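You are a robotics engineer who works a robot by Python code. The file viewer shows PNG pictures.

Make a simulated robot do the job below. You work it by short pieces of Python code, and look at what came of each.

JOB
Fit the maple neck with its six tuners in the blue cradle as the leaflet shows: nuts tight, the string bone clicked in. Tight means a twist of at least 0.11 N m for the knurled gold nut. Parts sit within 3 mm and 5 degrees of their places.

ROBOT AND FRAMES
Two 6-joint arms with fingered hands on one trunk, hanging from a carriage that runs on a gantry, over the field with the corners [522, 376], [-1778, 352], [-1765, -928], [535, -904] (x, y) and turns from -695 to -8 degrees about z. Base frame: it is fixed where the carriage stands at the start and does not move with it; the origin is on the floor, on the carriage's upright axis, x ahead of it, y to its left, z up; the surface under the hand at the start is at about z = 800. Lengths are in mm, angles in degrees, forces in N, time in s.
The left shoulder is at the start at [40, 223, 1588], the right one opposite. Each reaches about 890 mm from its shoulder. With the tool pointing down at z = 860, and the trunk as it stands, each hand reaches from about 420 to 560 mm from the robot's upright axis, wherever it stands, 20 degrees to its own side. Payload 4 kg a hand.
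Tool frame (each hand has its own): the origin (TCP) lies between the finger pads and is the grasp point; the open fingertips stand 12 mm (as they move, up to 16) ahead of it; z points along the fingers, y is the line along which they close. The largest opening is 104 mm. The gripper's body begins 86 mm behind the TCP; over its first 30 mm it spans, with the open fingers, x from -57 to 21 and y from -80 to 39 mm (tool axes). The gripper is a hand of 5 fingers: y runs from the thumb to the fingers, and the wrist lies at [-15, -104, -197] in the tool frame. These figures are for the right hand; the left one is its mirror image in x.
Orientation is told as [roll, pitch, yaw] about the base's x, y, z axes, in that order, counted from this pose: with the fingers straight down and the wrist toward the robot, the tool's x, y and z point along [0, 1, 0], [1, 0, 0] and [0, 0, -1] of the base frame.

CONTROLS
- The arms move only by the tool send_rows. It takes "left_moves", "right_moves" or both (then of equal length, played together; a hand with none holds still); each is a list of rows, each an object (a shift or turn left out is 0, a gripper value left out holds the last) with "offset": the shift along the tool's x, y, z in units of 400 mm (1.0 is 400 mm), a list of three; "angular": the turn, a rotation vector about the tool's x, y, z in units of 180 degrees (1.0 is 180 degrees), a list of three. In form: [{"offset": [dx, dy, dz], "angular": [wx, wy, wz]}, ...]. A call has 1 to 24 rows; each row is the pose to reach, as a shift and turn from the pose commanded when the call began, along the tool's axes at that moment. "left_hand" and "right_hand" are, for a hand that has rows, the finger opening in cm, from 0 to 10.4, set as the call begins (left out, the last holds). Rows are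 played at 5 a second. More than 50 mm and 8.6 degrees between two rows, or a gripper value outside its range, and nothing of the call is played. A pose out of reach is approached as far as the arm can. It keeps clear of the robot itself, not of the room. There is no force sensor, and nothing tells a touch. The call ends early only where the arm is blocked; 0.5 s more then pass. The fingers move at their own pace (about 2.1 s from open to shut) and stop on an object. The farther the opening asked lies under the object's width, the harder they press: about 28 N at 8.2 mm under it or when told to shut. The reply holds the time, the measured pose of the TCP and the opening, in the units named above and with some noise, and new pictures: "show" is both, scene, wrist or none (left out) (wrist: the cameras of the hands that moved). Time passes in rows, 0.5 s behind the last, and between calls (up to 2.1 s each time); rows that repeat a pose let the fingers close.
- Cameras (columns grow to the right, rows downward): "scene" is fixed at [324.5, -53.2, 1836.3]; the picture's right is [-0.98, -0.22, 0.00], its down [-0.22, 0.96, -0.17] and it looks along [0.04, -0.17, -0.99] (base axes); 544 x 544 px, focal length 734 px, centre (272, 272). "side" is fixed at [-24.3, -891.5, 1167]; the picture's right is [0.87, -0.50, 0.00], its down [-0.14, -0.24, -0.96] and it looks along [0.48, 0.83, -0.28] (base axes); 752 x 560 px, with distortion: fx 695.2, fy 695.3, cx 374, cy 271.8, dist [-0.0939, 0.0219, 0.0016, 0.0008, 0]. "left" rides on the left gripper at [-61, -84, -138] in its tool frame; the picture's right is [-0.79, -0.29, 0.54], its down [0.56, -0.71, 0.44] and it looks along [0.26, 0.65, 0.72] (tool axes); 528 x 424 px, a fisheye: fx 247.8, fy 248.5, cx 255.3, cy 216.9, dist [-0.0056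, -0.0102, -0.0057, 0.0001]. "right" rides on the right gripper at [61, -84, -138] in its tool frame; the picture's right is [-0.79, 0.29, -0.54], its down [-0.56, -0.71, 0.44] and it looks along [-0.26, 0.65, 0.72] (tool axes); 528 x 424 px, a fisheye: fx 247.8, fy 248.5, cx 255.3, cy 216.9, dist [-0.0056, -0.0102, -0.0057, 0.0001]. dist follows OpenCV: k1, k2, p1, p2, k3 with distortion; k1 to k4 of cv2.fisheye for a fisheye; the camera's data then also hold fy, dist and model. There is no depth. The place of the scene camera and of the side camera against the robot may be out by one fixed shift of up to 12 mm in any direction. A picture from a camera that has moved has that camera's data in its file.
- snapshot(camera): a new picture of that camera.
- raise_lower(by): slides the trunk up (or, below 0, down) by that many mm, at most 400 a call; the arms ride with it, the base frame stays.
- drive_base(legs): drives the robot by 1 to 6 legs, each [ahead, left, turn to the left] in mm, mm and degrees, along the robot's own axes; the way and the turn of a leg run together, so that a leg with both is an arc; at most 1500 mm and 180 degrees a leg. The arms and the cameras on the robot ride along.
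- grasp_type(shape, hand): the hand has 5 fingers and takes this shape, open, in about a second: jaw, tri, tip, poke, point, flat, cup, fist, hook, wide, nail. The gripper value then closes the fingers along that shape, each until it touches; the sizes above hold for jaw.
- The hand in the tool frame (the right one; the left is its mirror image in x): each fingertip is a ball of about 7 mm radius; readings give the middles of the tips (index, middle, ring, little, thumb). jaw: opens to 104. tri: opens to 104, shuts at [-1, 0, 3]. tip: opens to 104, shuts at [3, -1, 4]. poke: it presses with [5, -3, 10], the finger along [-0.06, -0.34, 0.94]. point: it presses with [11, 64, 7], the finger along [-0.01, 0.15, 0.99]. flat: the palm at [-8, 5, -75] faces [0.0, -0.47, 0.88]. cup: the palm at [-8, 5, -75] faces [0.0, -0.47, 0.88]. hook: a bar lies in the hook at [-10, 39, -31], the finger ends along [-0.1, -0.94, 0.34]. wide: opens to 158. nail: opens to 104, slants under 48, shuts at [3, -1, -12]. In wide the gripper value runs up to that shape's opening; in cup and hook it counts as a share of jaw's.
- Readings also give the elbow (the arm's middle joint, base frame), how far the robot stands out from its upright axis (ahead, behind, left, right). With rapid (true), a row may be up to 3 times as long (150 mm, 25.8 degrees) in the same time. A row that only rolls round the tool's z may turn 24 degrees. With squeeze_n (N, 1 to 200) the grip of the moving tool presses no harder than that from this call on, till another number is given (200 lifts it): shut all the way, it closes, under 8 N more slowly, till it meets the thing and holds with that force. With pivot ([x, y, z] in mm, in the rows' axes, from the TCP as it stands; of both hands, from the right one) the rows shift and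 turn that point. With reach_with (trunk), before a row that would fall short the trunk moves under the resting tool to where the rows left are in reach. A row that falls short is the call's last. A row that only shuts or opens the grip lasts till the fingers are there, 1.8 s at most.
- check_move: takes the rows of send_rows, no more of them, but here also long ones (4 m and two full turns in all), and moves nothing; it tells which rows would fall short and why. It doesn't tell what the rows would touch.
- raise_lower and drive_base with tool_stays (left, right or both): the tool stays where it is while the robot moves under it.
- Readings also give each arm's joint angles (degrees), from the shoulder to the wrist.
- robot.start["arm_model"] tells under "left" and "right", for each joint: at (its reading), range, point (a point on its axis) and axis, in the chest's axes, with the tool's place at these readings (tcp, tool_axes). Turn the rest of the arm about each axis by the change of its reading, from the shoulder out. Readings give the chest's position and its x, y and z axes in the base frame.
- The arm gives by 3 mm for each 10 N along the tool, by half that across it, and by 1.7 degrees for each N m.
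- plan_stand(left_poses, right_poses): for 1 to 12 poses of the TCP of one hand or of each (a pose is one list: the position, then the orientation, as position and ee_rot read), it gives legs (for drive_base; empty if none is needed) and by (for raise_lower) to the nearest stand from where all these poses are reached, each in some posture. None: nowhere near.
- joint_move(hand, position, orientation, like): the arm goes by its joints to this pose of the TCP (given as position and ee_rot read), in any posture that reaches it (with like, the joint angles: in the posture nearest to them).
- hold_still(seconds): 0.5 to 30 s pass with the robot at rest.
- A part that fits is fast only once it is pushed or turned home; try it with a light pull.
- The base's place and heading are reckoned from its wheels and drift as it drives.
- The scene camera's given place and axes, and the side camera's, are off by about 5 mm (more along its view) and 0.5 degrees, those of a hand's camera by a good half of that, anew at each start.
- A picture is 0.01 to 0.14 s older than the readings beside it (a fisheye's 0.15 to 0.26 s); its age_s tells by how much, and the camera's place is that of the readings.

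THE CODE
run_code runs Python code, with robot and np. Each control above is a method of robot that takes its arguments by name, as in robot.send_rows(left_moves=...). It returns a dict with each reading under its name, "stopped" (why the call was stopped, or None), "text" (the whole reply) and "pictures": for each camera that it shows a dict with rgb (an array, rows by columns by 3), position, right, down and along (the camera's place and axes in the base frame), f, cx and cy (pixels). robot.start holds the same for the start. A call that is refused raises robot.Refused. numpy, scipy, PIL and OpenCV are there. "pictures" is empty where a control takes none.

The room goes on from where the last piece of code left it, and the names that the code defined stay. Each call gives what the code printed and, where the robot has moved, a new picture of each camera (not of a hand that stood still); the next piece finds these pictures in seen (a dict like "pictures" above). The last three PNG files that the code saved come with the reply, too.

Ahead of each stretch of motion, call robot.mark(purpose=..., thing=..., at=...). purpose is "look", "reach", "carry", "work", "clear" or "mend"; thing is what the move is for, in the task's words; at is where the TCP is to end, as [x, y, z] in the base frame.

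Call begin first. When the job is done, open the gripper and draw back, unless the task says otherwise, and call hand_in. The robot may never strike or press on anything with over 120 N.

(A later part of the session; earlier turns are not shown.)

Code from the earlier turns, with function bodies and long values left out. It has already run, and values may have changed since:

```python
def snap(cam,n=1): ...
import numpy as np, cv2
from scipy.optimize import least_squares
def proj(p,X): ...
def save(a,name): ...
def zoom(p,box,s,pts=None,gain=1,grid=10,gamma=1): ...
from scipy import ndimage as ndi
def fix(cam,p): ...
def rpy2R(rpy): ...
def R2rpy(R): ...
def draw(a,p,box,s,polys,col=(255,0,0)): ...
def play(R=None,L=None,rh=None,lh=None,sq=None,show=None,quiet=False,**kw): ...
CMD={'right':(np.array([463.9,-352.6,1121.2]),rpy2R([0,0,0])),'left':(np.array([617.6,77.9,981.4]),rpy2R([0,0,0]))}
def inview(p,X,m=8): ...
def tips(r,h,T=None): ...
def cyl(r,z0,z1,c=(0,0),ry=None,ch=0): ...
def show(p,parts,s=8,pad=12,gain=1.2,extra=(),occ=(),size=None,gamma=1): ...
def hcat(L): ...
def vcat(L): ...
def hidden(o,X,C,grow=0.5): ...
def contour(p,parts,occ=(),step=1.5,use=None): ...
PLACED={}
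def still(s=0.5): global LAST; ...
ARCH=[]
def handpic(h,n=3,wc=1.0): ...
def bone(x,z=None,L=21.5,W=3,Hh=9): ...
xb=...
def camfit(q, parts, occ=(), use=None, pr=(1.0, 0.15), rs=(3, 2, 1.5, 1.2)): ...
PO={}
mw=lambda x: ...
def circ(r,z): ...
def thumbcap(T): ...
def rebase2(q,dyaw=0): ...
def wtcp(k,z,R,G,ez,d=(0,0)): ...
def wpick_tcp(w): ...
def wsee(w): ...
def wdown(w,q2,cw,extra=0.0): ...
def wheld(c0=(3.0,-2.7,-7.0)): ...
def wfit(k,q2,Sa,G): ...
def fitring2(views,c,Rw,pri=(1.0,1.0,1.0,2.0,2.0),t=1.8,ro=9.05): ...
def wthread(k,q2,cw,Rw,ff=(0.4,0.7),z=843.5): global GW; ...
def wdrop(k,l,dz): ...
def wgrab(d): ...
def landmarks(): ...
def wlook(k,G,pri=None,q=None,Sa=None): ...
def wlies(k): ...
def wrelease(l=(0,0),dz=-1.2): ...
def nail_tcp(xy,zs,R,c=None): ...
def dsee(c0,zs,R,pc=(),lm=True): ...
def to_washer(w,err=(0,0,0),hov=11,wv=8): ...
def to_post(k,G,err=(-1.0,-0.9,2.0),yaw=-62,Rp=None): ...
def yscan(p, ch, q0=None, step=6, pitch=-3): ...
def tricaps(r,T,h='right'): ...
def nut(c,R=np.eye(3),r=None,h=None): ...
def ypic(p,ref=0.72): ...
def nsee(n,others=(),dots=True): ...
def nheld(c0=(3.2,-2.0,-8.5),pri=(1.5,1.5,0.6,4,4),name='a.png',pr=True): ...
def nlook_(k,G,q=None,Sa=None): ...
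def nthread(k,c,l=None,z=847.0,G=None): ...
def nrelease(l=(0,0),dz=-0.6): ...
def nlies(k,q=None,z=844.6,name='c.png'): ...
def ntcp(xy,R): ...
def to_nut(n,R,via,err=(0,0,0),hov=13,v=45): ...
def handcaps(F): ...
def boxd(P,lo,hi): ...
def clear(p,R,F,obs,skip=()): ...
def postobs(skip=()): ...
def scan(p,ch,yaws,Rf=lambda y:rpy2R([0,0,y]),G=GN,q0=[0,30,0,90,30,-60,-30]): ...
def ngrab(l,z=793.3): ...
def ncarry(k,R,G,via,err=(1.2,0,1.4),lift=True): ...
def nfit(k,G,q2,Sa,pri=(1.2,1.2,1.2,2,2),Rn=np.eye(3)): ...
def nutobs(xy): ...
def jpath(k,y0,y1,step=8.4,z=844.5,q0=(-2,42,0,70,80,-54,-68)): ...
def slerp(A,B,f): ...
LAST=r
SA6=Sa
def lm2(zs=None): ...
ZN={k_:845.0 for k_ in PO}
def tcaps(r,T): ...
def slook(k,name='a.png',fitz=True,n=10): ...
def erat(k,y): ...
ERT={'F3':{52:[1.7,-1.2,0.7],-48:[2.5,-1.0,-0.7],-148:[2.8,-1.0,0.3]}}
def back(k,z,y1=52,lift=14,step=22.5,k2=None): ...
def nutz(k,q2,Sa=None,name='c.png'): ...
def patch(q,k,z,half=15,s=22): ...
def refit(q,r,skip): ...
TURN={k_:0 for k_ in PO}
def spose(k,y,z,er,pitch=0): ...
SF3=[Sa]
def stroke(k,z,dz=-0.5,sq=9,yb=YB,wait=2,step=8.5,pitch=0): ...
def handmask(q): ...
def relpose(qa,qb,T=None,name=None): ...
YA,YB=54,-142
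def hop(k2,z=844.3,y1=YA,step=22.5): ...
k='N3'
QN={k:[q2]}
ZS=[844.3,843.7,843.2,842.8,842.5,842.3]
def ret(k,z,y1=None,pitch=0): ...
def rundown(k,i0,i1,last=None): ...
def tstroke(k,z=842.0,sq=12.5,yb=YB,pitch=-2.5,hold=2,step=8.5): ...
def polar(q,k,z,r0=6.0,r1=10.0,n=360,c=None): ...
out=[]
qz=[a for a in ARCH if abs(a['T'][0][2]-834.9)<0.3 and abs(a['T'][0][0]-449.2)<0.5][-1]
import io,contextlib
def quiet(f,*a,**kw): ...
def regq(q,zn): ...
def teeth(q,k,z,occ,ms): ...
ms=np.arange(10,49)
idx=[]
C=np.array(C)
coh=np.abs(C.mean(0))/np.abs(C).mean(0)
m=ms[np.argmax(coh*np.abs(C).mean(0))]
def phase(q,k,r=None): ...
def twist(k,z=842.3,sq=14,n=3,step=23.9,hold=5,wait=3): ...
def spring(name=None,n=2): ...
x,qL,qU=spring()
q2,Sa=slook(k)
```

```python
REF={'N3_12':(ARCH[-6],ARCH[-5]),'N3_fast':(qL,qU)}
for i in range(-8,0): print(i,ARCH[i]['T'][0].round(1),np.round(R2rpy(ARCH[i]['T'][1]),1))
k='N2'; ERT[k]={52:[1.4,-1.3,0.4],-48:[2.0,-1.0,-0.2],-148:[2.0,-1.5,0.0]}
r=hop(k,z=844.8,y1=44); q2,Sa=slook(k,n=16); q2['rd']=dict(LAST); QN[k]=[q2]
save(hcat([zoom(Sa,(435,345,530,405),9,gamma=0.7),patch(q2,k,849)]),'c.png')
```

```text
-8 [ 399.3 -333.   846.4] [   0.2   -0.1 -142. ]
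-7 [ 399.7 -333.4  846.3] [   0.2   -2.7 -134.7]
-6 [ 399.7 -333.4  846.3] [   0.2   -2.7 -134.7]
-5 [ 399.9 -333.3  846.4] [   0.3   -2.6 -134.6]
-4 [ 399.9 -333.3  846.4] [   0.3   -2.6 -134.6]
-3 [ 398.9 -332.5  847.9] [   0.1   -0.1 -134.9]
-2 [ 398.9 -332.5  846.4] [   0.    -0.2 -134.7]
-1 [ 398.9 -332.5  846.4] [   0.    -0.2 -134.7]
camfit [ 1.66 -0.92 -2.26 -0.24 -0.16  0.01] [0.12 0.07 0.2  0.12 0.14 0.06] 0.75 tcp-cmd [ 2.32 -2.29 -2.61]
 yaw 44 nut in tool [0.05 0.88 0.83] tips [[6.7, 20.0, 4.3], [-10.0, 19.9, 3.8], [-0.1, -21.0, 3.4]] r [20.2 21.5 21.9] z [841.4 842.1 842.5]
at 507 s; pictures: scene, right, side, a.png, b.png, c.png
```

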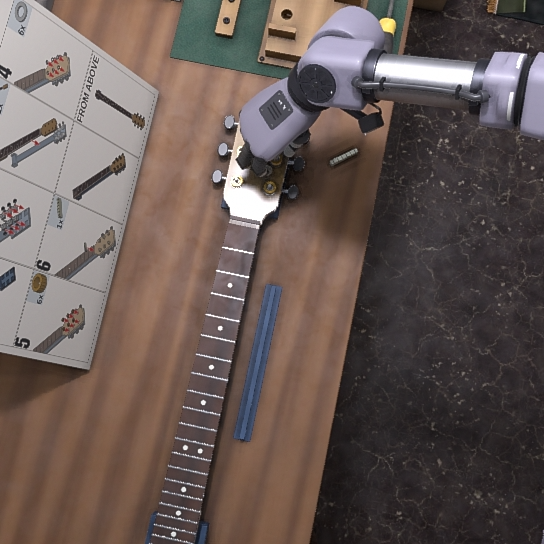

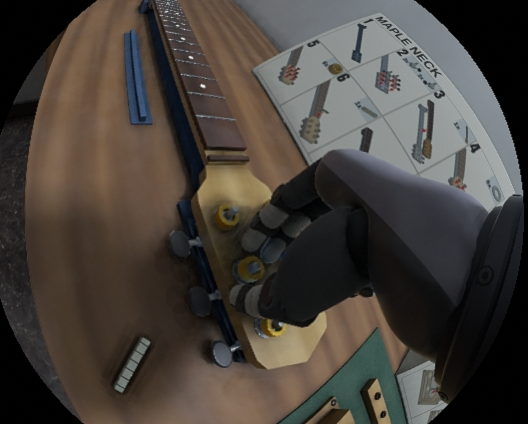

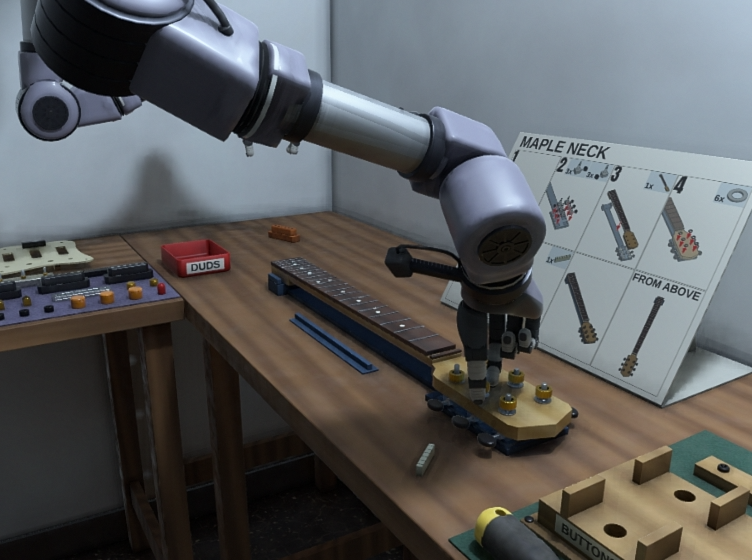

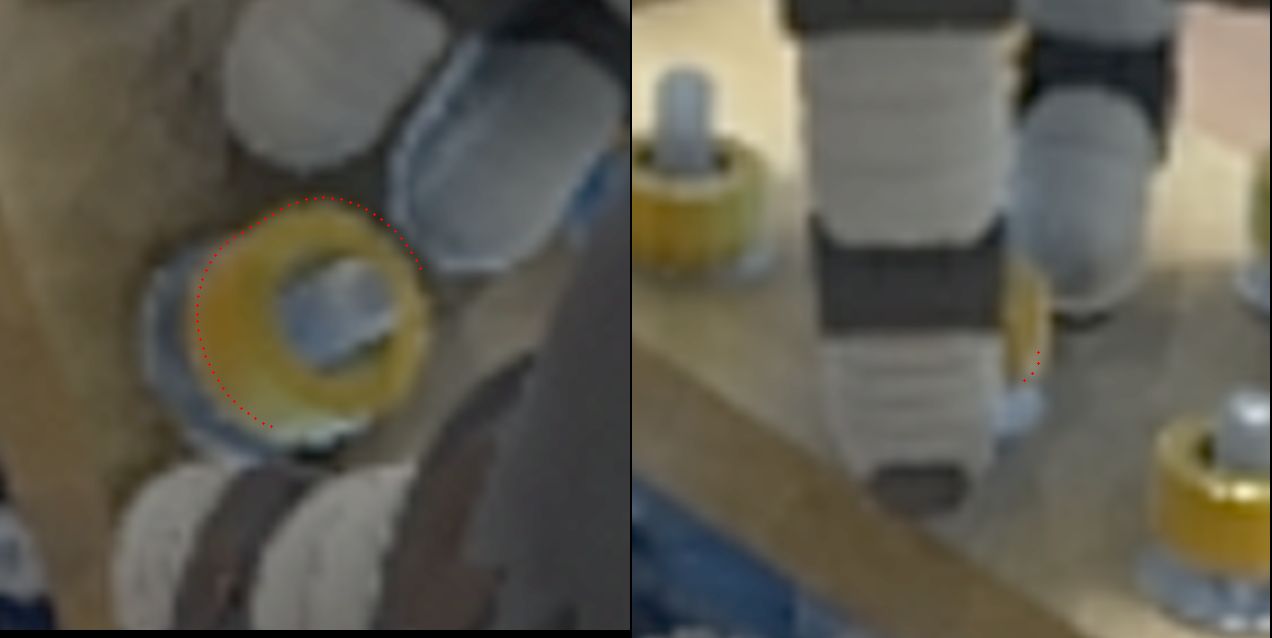

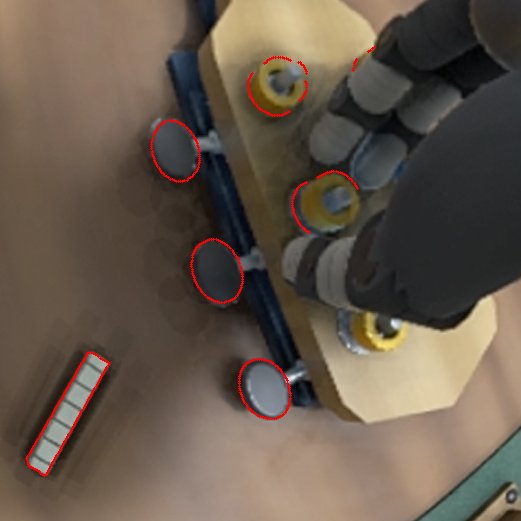

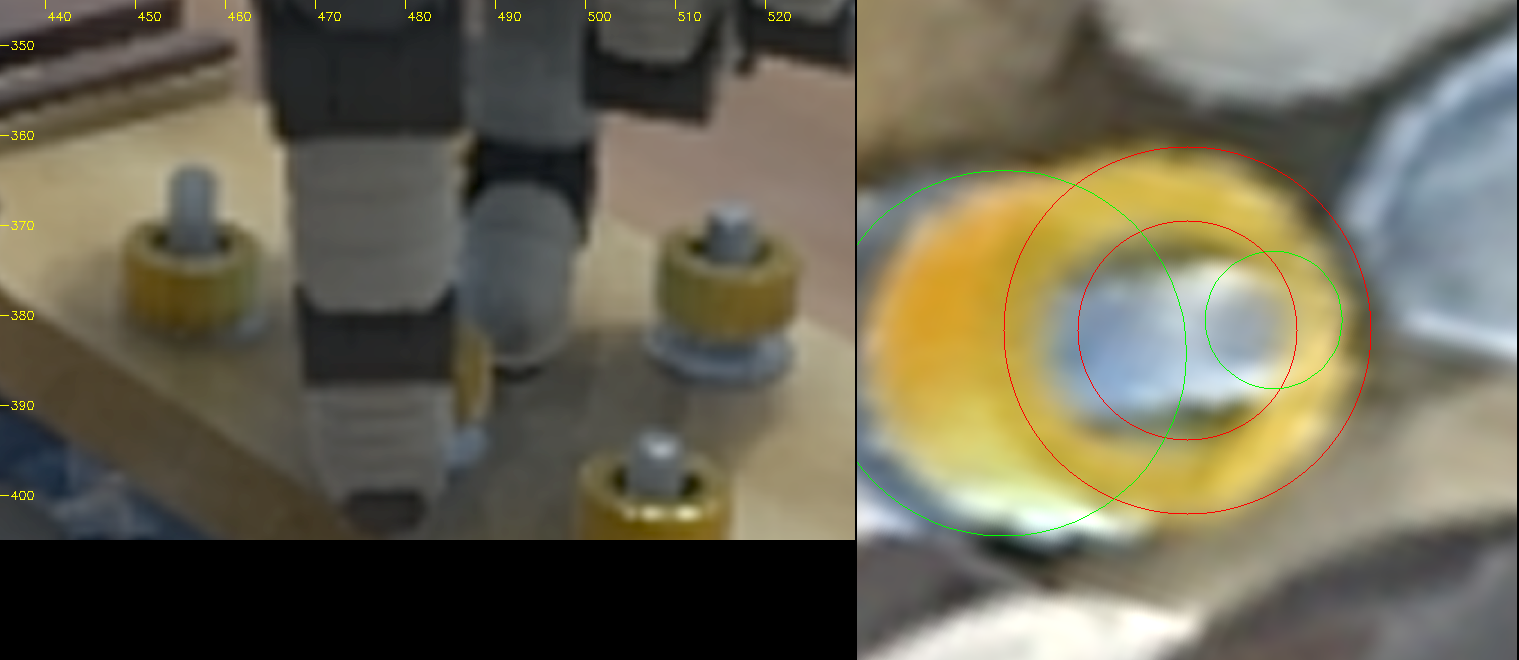

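```python
robot.mark(purpose='work',thing='knurled gold nut',at=spose(k,YB,841,[0,0,0])[0].tolist())
r=tstroke(k,844.6); ZN[k]=844.4; RLd=dict(r)
q2L,Sa=slook(k,name='b2.png')
x,qL,qU=spring(n=1); REF['N2_free']=(qL,qU)
def tipview(q): return zoom(q,(222,232,292,312),8,gamma=0.7,grid=10)
save(vcat([hcat([tipview(REF['N3_12'][0]),tipview(qL)])]),'a.png')
```

```text
tighten N2 to -134.5 None w 4.6 [[6.0, 10.9, 5.2], [-10.0, 9.3, 4.1], [-1.2, -13.3, 2.4]] meas-cmd [ 2.2 -1.5  0.5] [0.3, -2.8, -134.9] total 178
camfit [-0.   -0.68 -0.77 -0.2   0.18 -0.29] [0.06 0.05 0.13 0.1  0.08 0.05] 0.7 tcp-cmd [ 1.65 -1.49 -0.33]
 yaw -135 nut in tool [-1.1   0.49  3.89] tips [[6.0, 10.9, 5.2], [-10.0, 9.3, 4.1], [-1.2, -13.3, 2.4]] r [12.6 12.5 13.9] z [843.7 844.6 845.2]
rel [-0.26  1.22 -0.07  0.06 -0.04  0.1 ] n 300 med res 0.149
   twist about -0.06 N m [[7.4, 20.1, 4.8], [-10.0, 20.3, 3.4], [-0.3, -20.9, 3.1]] 513.8 [0.3, -2.7, -134.7]
at 514 s; pictures: scene, right, side, b2.png, b.png, a.png
```

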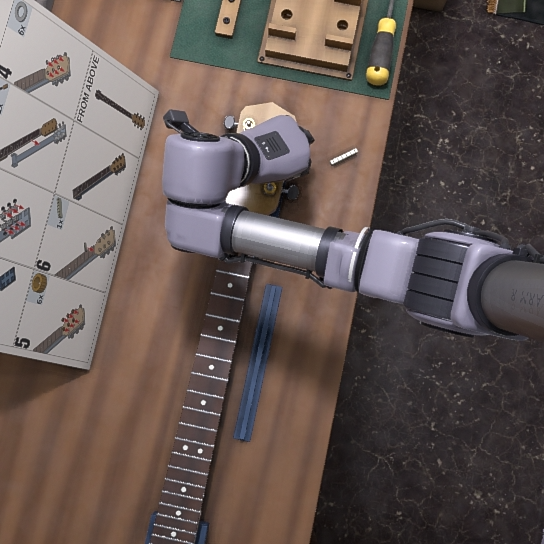

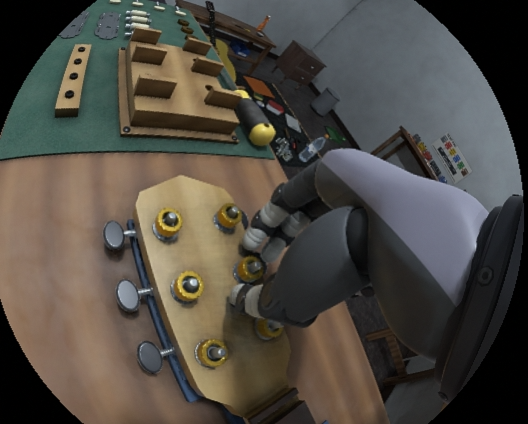

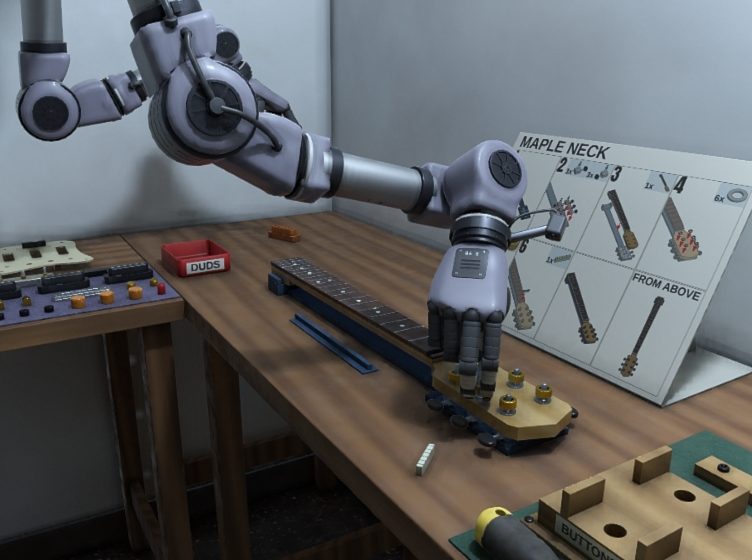

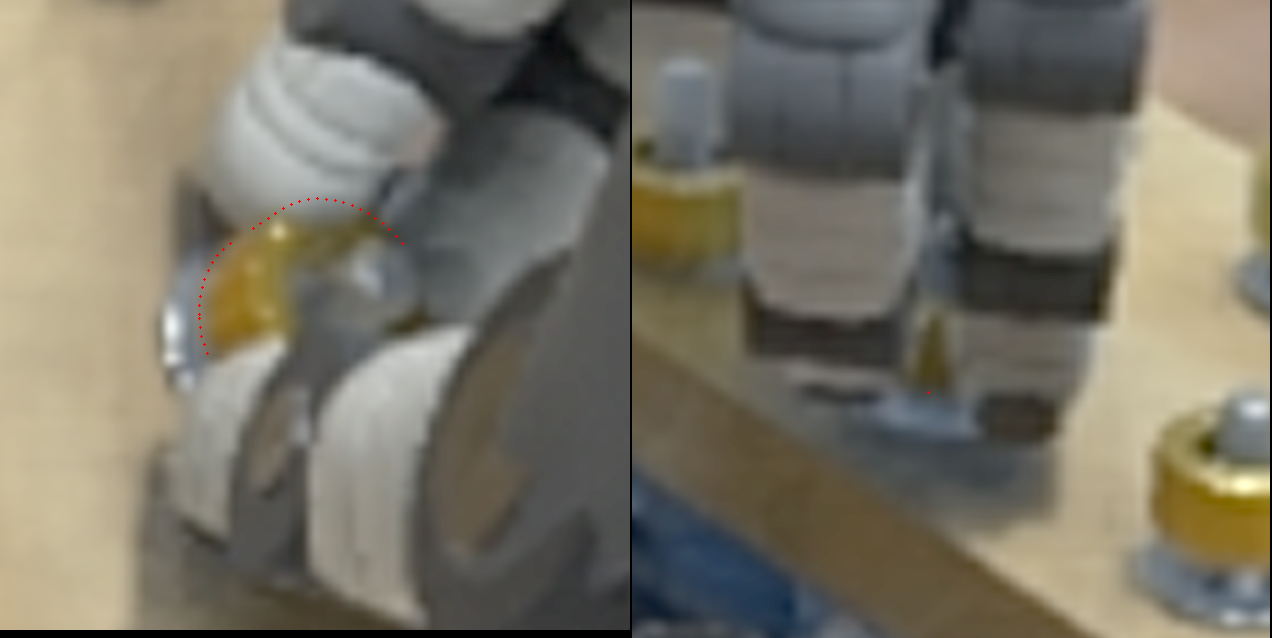

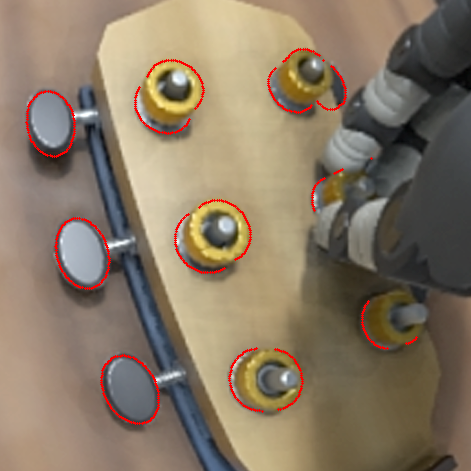

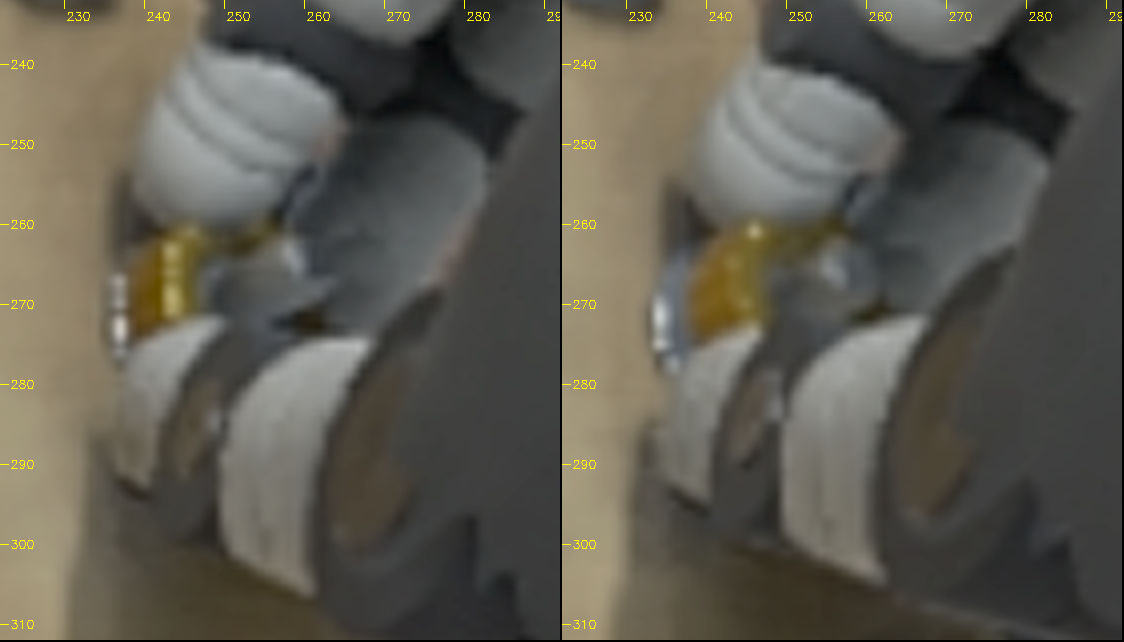

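```python
ret(k,844.8,y1=54,pitch=-2.5)
r=tstroke(k,844.7,hold=0,yb=-141.5); ZN[k]=843.7
robot.mark(purpose='look',thing='knurled gold nut',at=(CMD['right'][0]+[0,0,-3]).tolist())
p0,R=CMD['right']; t0=r['clock']
r=play(R=[(p0+[0,0,-3],R)],quiet=True); CR=[(r['clock'],handpic('right',12),r)]
for i in range(3):
    r=still(0.5); CR.append((r['clock'],handpic('right',12),r))
p0=CMD['right']; r=play(R=[p0,p0],rh=26,quiet=True); CR.append((r['clock'],handpic('right',12),r))
print(t0)
for t,q,r in CR: 
    x=quiet(relpose,CR[-1][1],q); print(t,x.round(2),r['right_position'],np.array(r['right_fingertips'])[[0,1,4]].tolist())
save(vcat([hcat([tipview(c[1]) for c in CR[:2]]),hcat([tipview(c[1]) for c in CR[2:4]])]),'a.png')
```

```text
tighten N2 to -141.5 None w 11.2 [[5.7, 11.3, 3.0], [-10.3, 8.8, 3.8], [-0.7, -13.2, 2.4]] meas-cmd [ 1.7 -1.6  0.5] [0.0, -2.5, -141.6] total 374
523.0
523.8 [-0.18 -0.26  1.07 -0.06  0.03 -0.02] [398.8, -376.4, 848.2] [[5.7, 11.3, 3.0], [-9.6, 8.9, 3.3], [-0.7, -13.2, 2.4]]
524.3 [-0.02 -0.16  1.28 -0.05  0.03 -0.01] [398.9, -376.3, 848.3] [[5.7, 11.3, 3.0], [-9.6, 8.9, 3.3], [-0.7, -13.2, 2.4]]
524.8 [-0.03 -0.17  1.3  -0.06  0.03 -0.01] [398.9, -376.3, 848.3] [[5.7, 11.3, 3.0], [-9.6, 8.9, 3.3], [-0.7, -13.2, 2.4]]
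525.3 [-0.03 -0.17  1.32 -0.06  0.03 -0.01] [398.9, -376.4, 848.4] [[5.7, 11.3, 3.0], [-9.6, 8.9, 3.3], [-0.7, -13.2, 2.4]]
527.0 [0. 0. 0. 0. 0. 0.] [401.0, -375.1, 848.5] [[6.0, 20.1, 3.2], [-9.5, 19.9, 3.6], [0.3, -21.0, 3.2]]
at 527 s; pictures: scene, right, side, a.png
```

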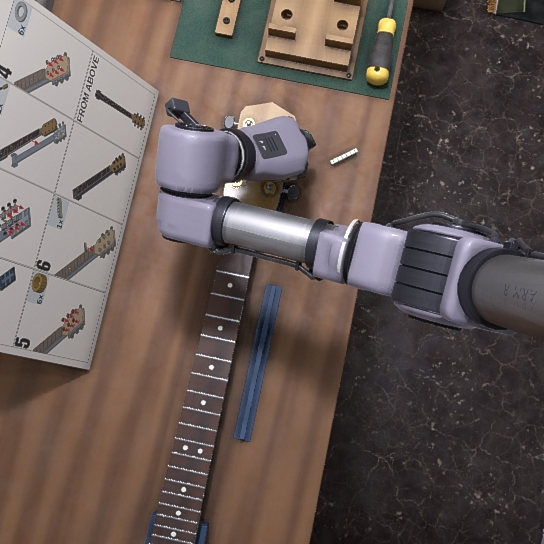

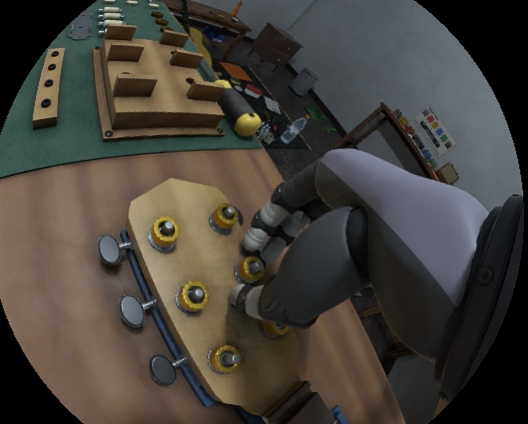

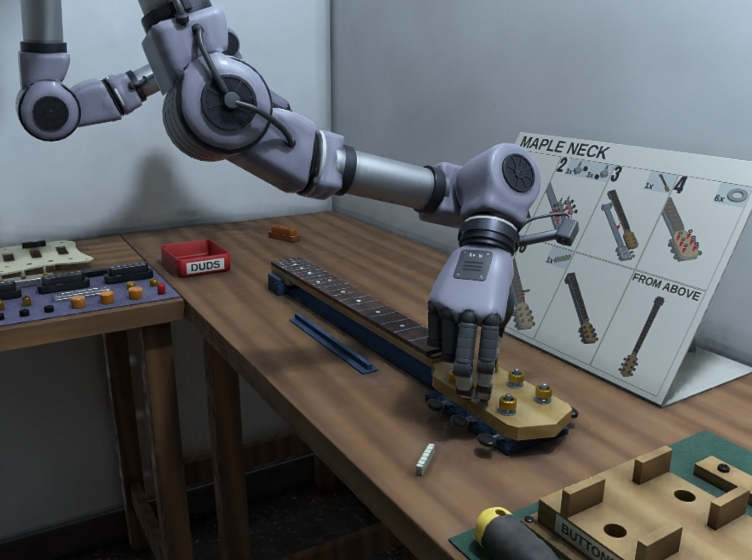

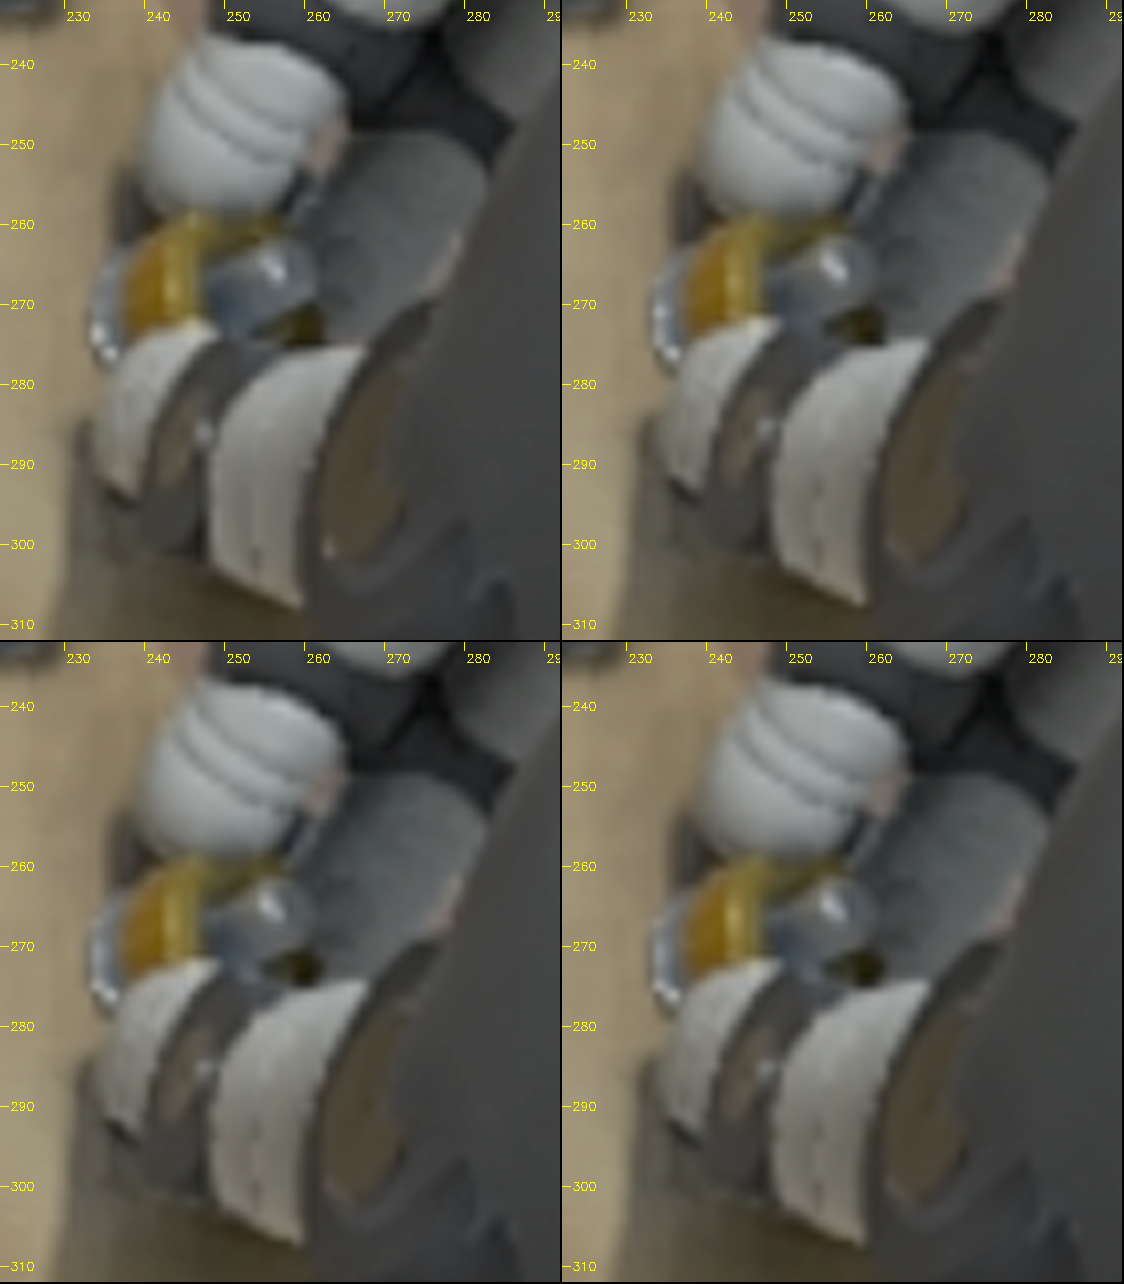

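```python
robot.mark(purpose='work',thing='knurled gold nut',at=spose(k,YB,841,[0,0,0])[0].tolist())
ret(k,ZS[2]); rundown(k,2,5,last=dict(z=842.0,y1=44,pitch=-3))
q2,Sa=slook(k,n=32); q2['rd']=dict(LAST); QN[k].append(q2); SS=[SA6,SF3[0],Sa]
save(hcat([zoom(Sa,(435,345,530,405),9,gamma=0.7),patch(q2,k,ZN[k]+4)]),'c.png'); print(ZN[k])
```

```text
stroke N2 to -142.0 None w 4.3 [[6.1, 10.6, 4.4], [-9.8, 10.5, 4.1], [-0.3, -12.3, 4.7]] meas-cmd [ 1.2 -1.9  1. ] [0.3, 0.0, -142.2] total 570
stroke N2 to -142.0 None w 6.1 [[5.9, 10.0, 4.1], [-9.5, 10.0, 3.6], [-0.7, -10.1, 3.5]] meas-cmd [ 1.1 -1.4 -0. ] [0.4, 0.1, -142.4] total 766
stroke N2 to -142.0 None w 0.9 [[5.3, 6.1, 5.1], [-9.6, 8.1, 3.9], [0.5, -10.0, 3.1]] meas-cmd [ 1.3 -1.8  1. ] [0.5, -0.1, -142.3] total 962
camfit [ 2.04  0.64 -2.8  -0.25 -0.18 -0.29] [0.12 0.08 0.2  0.12 0.14 0.05] 0.71 tcp-cmd [ 3.53 -0.65 -1.36]
 yaw 44 nut in tool [-0.28 -1.06  2.59] tips [[6.9, 20.2, 4.1], [-10.3, 20.1, 3.6], [-0.3, -21.3, 3.3]] r [22.5 23.4 20.2] z [841.1 841.8 839.9]
841.6062777777778
at 562 s; pictures: scene, right, side, a.png, b.png, c.png
```

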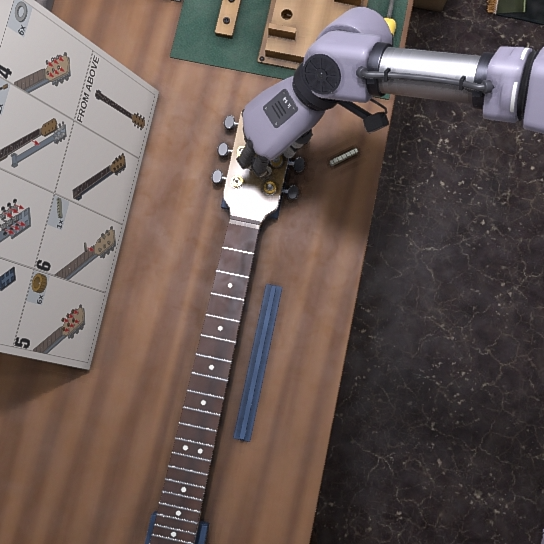

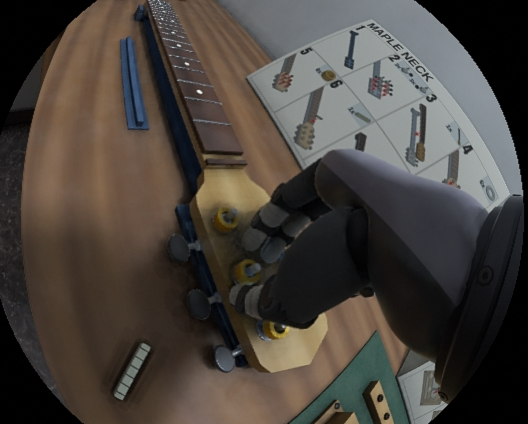

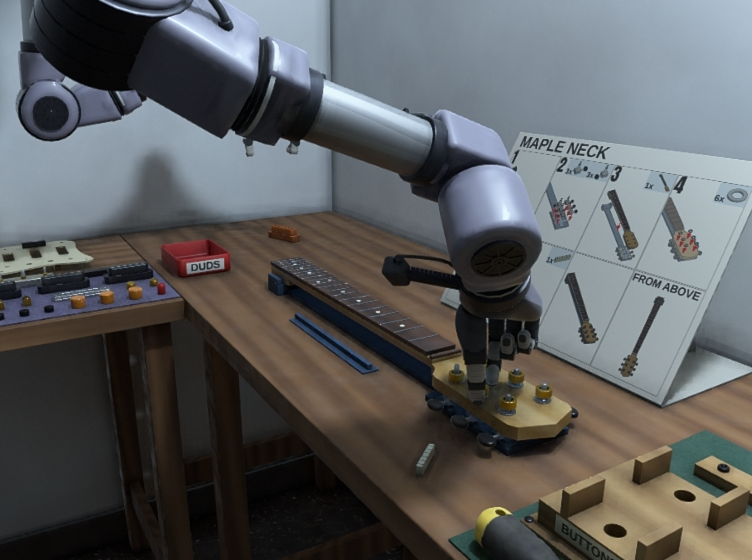

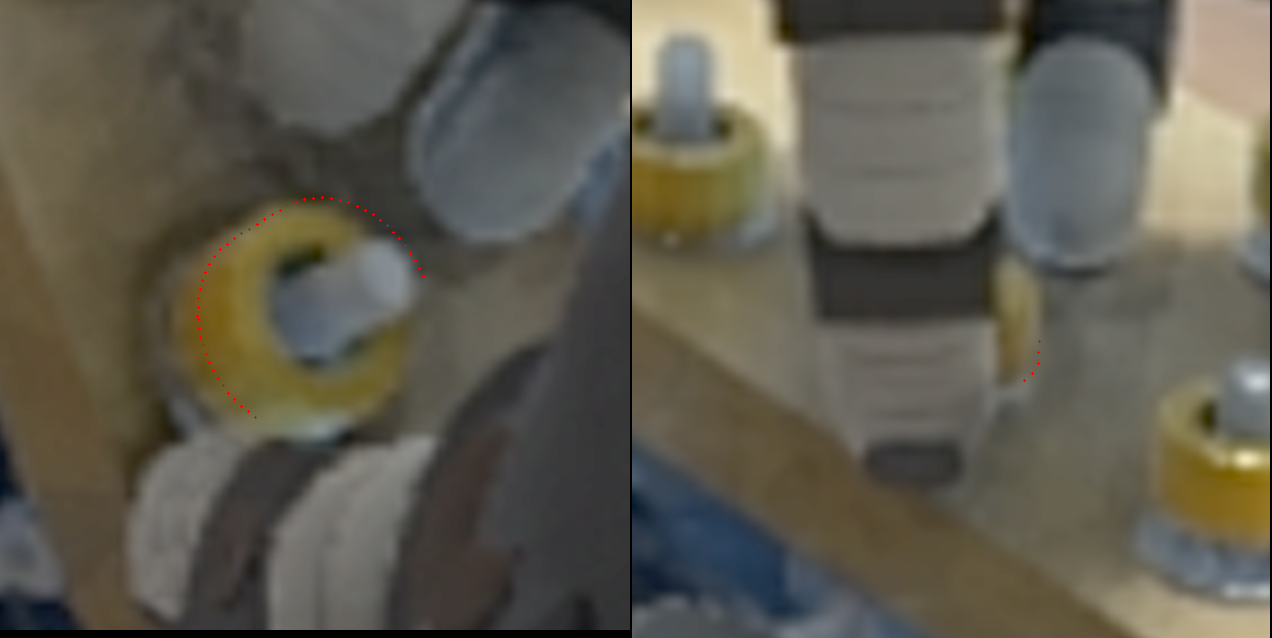

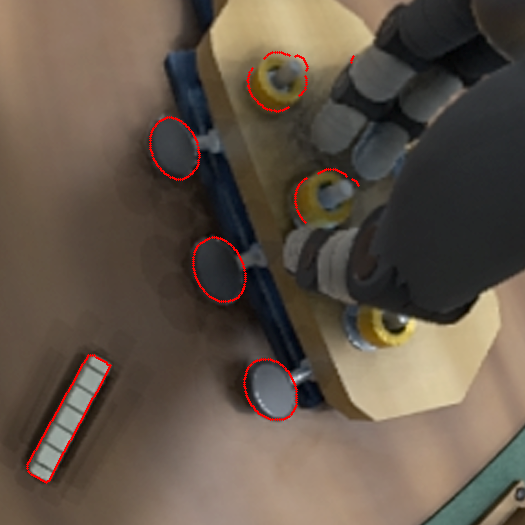

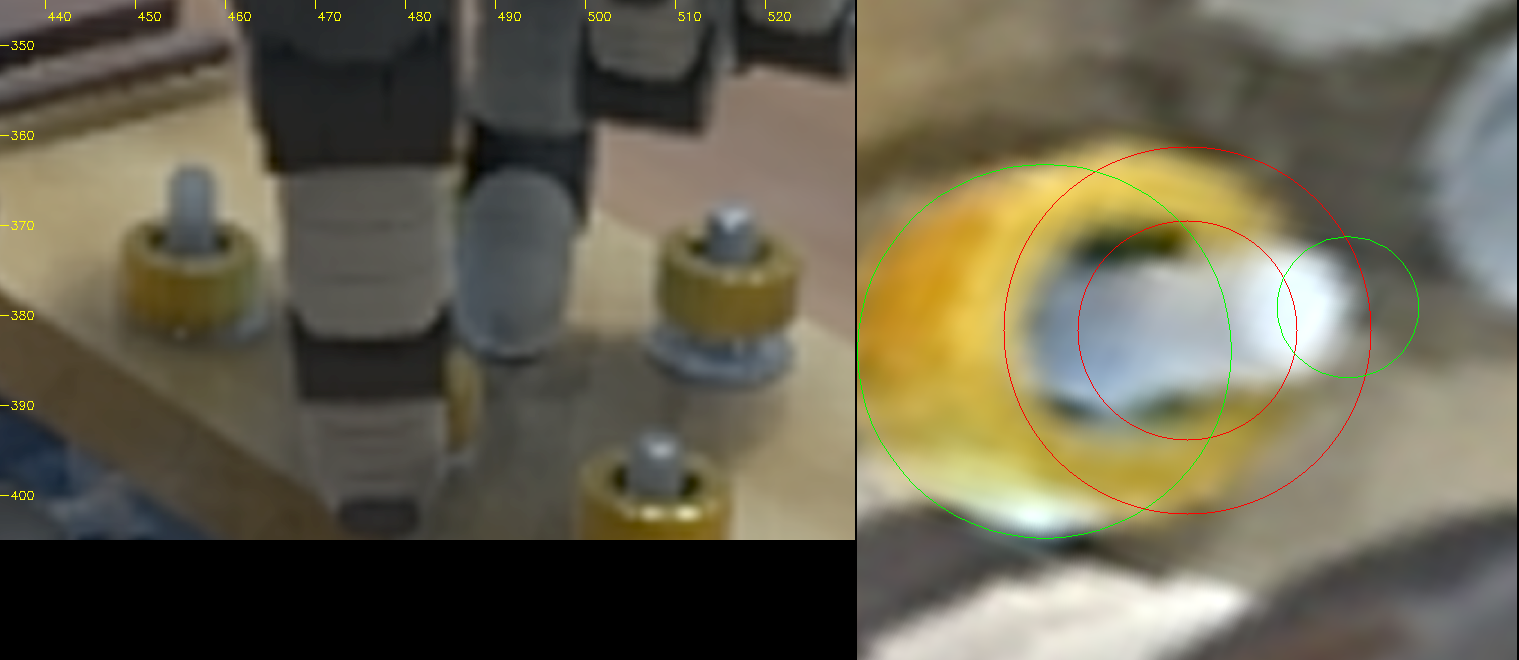

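```python
def shift(A,B,box,mode='grad'):
    x0,y0,x1,y1=box; f=lambda p:np.log(p['rgb'].astype(np.float32).sum(2)+30)
    a,b=f(A),f(B); a=a-cv2.GaussianBlur(a,(0,0),2.0); b=b-cv2.GaussianBlur(b,(0,0),2.0); yy,xx=np.mgrid[y0:y1,x0:x1].astype(float)
    def e(d):
        w=ndi.map_coordinates(b,[yy+d[1],xx+d[0]],order=3); t=a[y0:y1,x0:x1]; w=(w-w.mean())/w.std(); t=(t-t.mean())/t.std(); return (w-t).ravel()
    s=least_squares(e,[0.01,0.01],diff_step=None,x_scale=1); return s.x.round(2),round(1-np.mean(s.fun**2)/2,2)
for n,box in {'N3 post':(451,359,462,367),'F2 post':(510,363,522,371),'N1 post':(503,390,514,397),'F1 post':(538,379,550,386),'head end':(545,405,575,440),'fb end':(420,343,445,362),'heel':(268,258,300,295),'cradle':(500,438,560,458),'bone':(412,440,440,478)}.items():
    print(n,shift(SA6,Sa,box))
save(vcat([zoom(SA6,(435,345,565,425),7,gamma=0.7),zoom(Sa,(435,345,565,425),7,gamma=0.7)]),'a.png')
```

```text
N3 post (array([-0.65, -1.62]), np.float32(0.13))
F2 post (array([0.27, 0.32]), np.float32(0.77))
N1 post (array([-0.66,  0.35]), np.float32(0.32))
F1 post (array([0.21, 0.16]), np.float32(0.92))
head end (array([-0.19,  0.32]), np.float32(0.97))
fb end (array([-0.11,  0.26]), np.float32(0.96))
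heel (array([0.16, 0.09]), np.float32(0.92))
cradle (array([0.13, 0.35]), np.float32(0.93))
bone (array([-0.11,  0.04]), np.float32(0.92))
at 562 s; pictures: a.png
```

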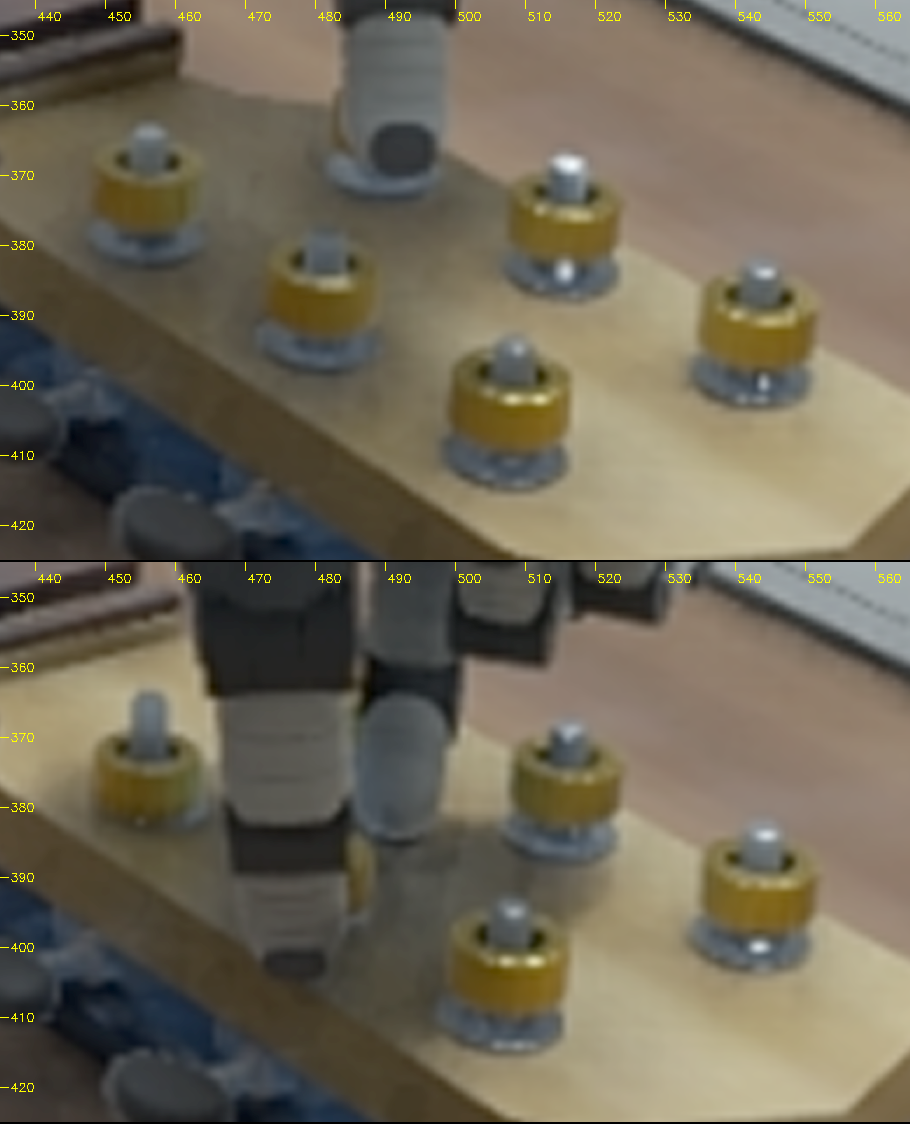

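```python
def hmarks():
    L=landmarks()[:-len(bone(xb,L=21.2,W=2.85,Hh=10.9))]
    for k_ in PO: L+=[cyl(9.05,835.5,837.5,PO[k_],ch=0.4)]+nut(np.r_[PO[k_],ZN[k_]])
    return L
def slook(k,name='a.png',n=10,b=True):
    q=handpic('right',8); Sa=fix('side',snap('side',n)); occ=tcaps(LAST,q['T']); L=hmarks()
    q2=camfit(q,L,occ,pr=(2,0.15),rs=(4,3,2,1.5,1.2)); T=q2['T']; occ=tcaps(LAST,T); tp=tips(LAST,'right',T); F=np.array(LAST['right_fingertips']); q2['rd']=dict(LAST)
    print(' yaw %.0f nut in tool'%R2rpy(T[1])[2],((np.r_[PO[k],ZN[k]]-T[0])@T[1]).round(2),'tips',F[[0,1,4]].tolist(),'r',np.linalg.norm(tp[[0,1,4],:2]-PO[k],axis=1).round(1),'z',tp[[0,1,4],2].round(1))
    pp=nut(np.r_[PO[k],ZN[k]])
    if name: save(hcat([show(q2,pp,s=8,size=64,gamma=0.65,occ=occ),show(Sa,pp,s=9,size=56,gamma=0.65,occ=occ),show(q2,L,s=2.0,occ=occ,gamma=0.8)]),name)
    return q2,Sa
q2,Sa=slook(k); save(patch(q2,k,ZN[k]+4),'c.png')
```

```text
camfit [ 2.95  0.28 -3.51  0.13 -0.01 -0.24] [0.13 0.08 0.22 0.13 0.15 0.09] 0.71 tcp-cmd [ 4.44 -1.01 -2.07]
 yaw 44 nut in tool [ 0.59 -1.43  1.85] tips [[6.9, 20.2, 4.1], [-10.3, 20.1, 3.6], [-0.3, -21.3, 3.3]] r [22.6 24.2 19.8] z [840.5 841.1 839.1]
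at 562 s; pictures: a.png, c.png
```

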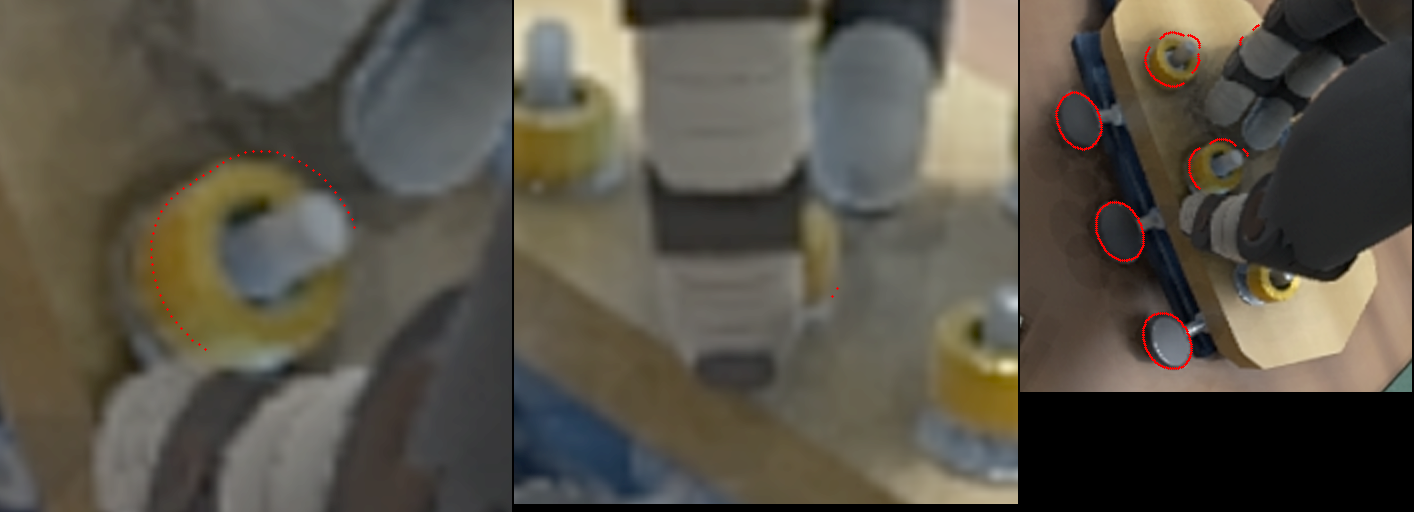

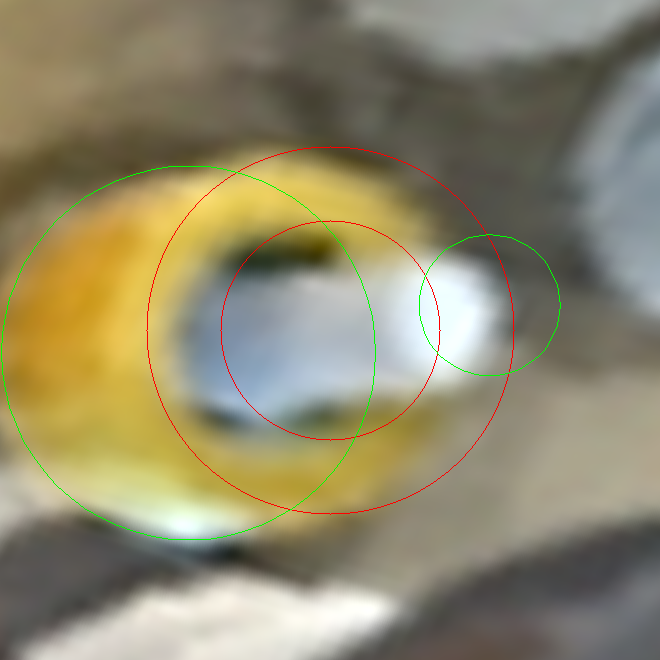

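```python
qr=ARCH[-1]; print(qr['T'][0]-CMD['right'][0])
def marks(q):
    ex=[]
    for k_ in ('N1','N2','N3'): ex+=[circ(3,853.5)+[*PO[k_],0],circ(8.4,ZN[k_]+3.95)+[*PO[k_],0]]
    box=(160,190,310,380); a=zoom(q,box,5,gamma=0.65,grid=20); draw(a,q,box,5,ex+[p for p in []])
    for c_ in contour(q,[P for v in PLACED.values() for P in v[2:4]],tcaps(LAST,q['T']),step=1.5): cv2.circle(a,tuple(np.round((c_[4]-box[:2])*5).astype(int).tolist()),1,(0,255,0),-1)
    return a
save(hcat([marks(qr),marks(q2)]),'a.png')
Sa=fix('side',snap('side',24)); save(hcat([zoom(SA6,(465,370,505,405),16,gamma=0.7),zoom(Sa,(465,370,505,405),16,gamma=0.7)]),'b.png')
```

```text
[ 1.49 -1.29  1.44]
at 562 s; pictures: a.png, b.png
```

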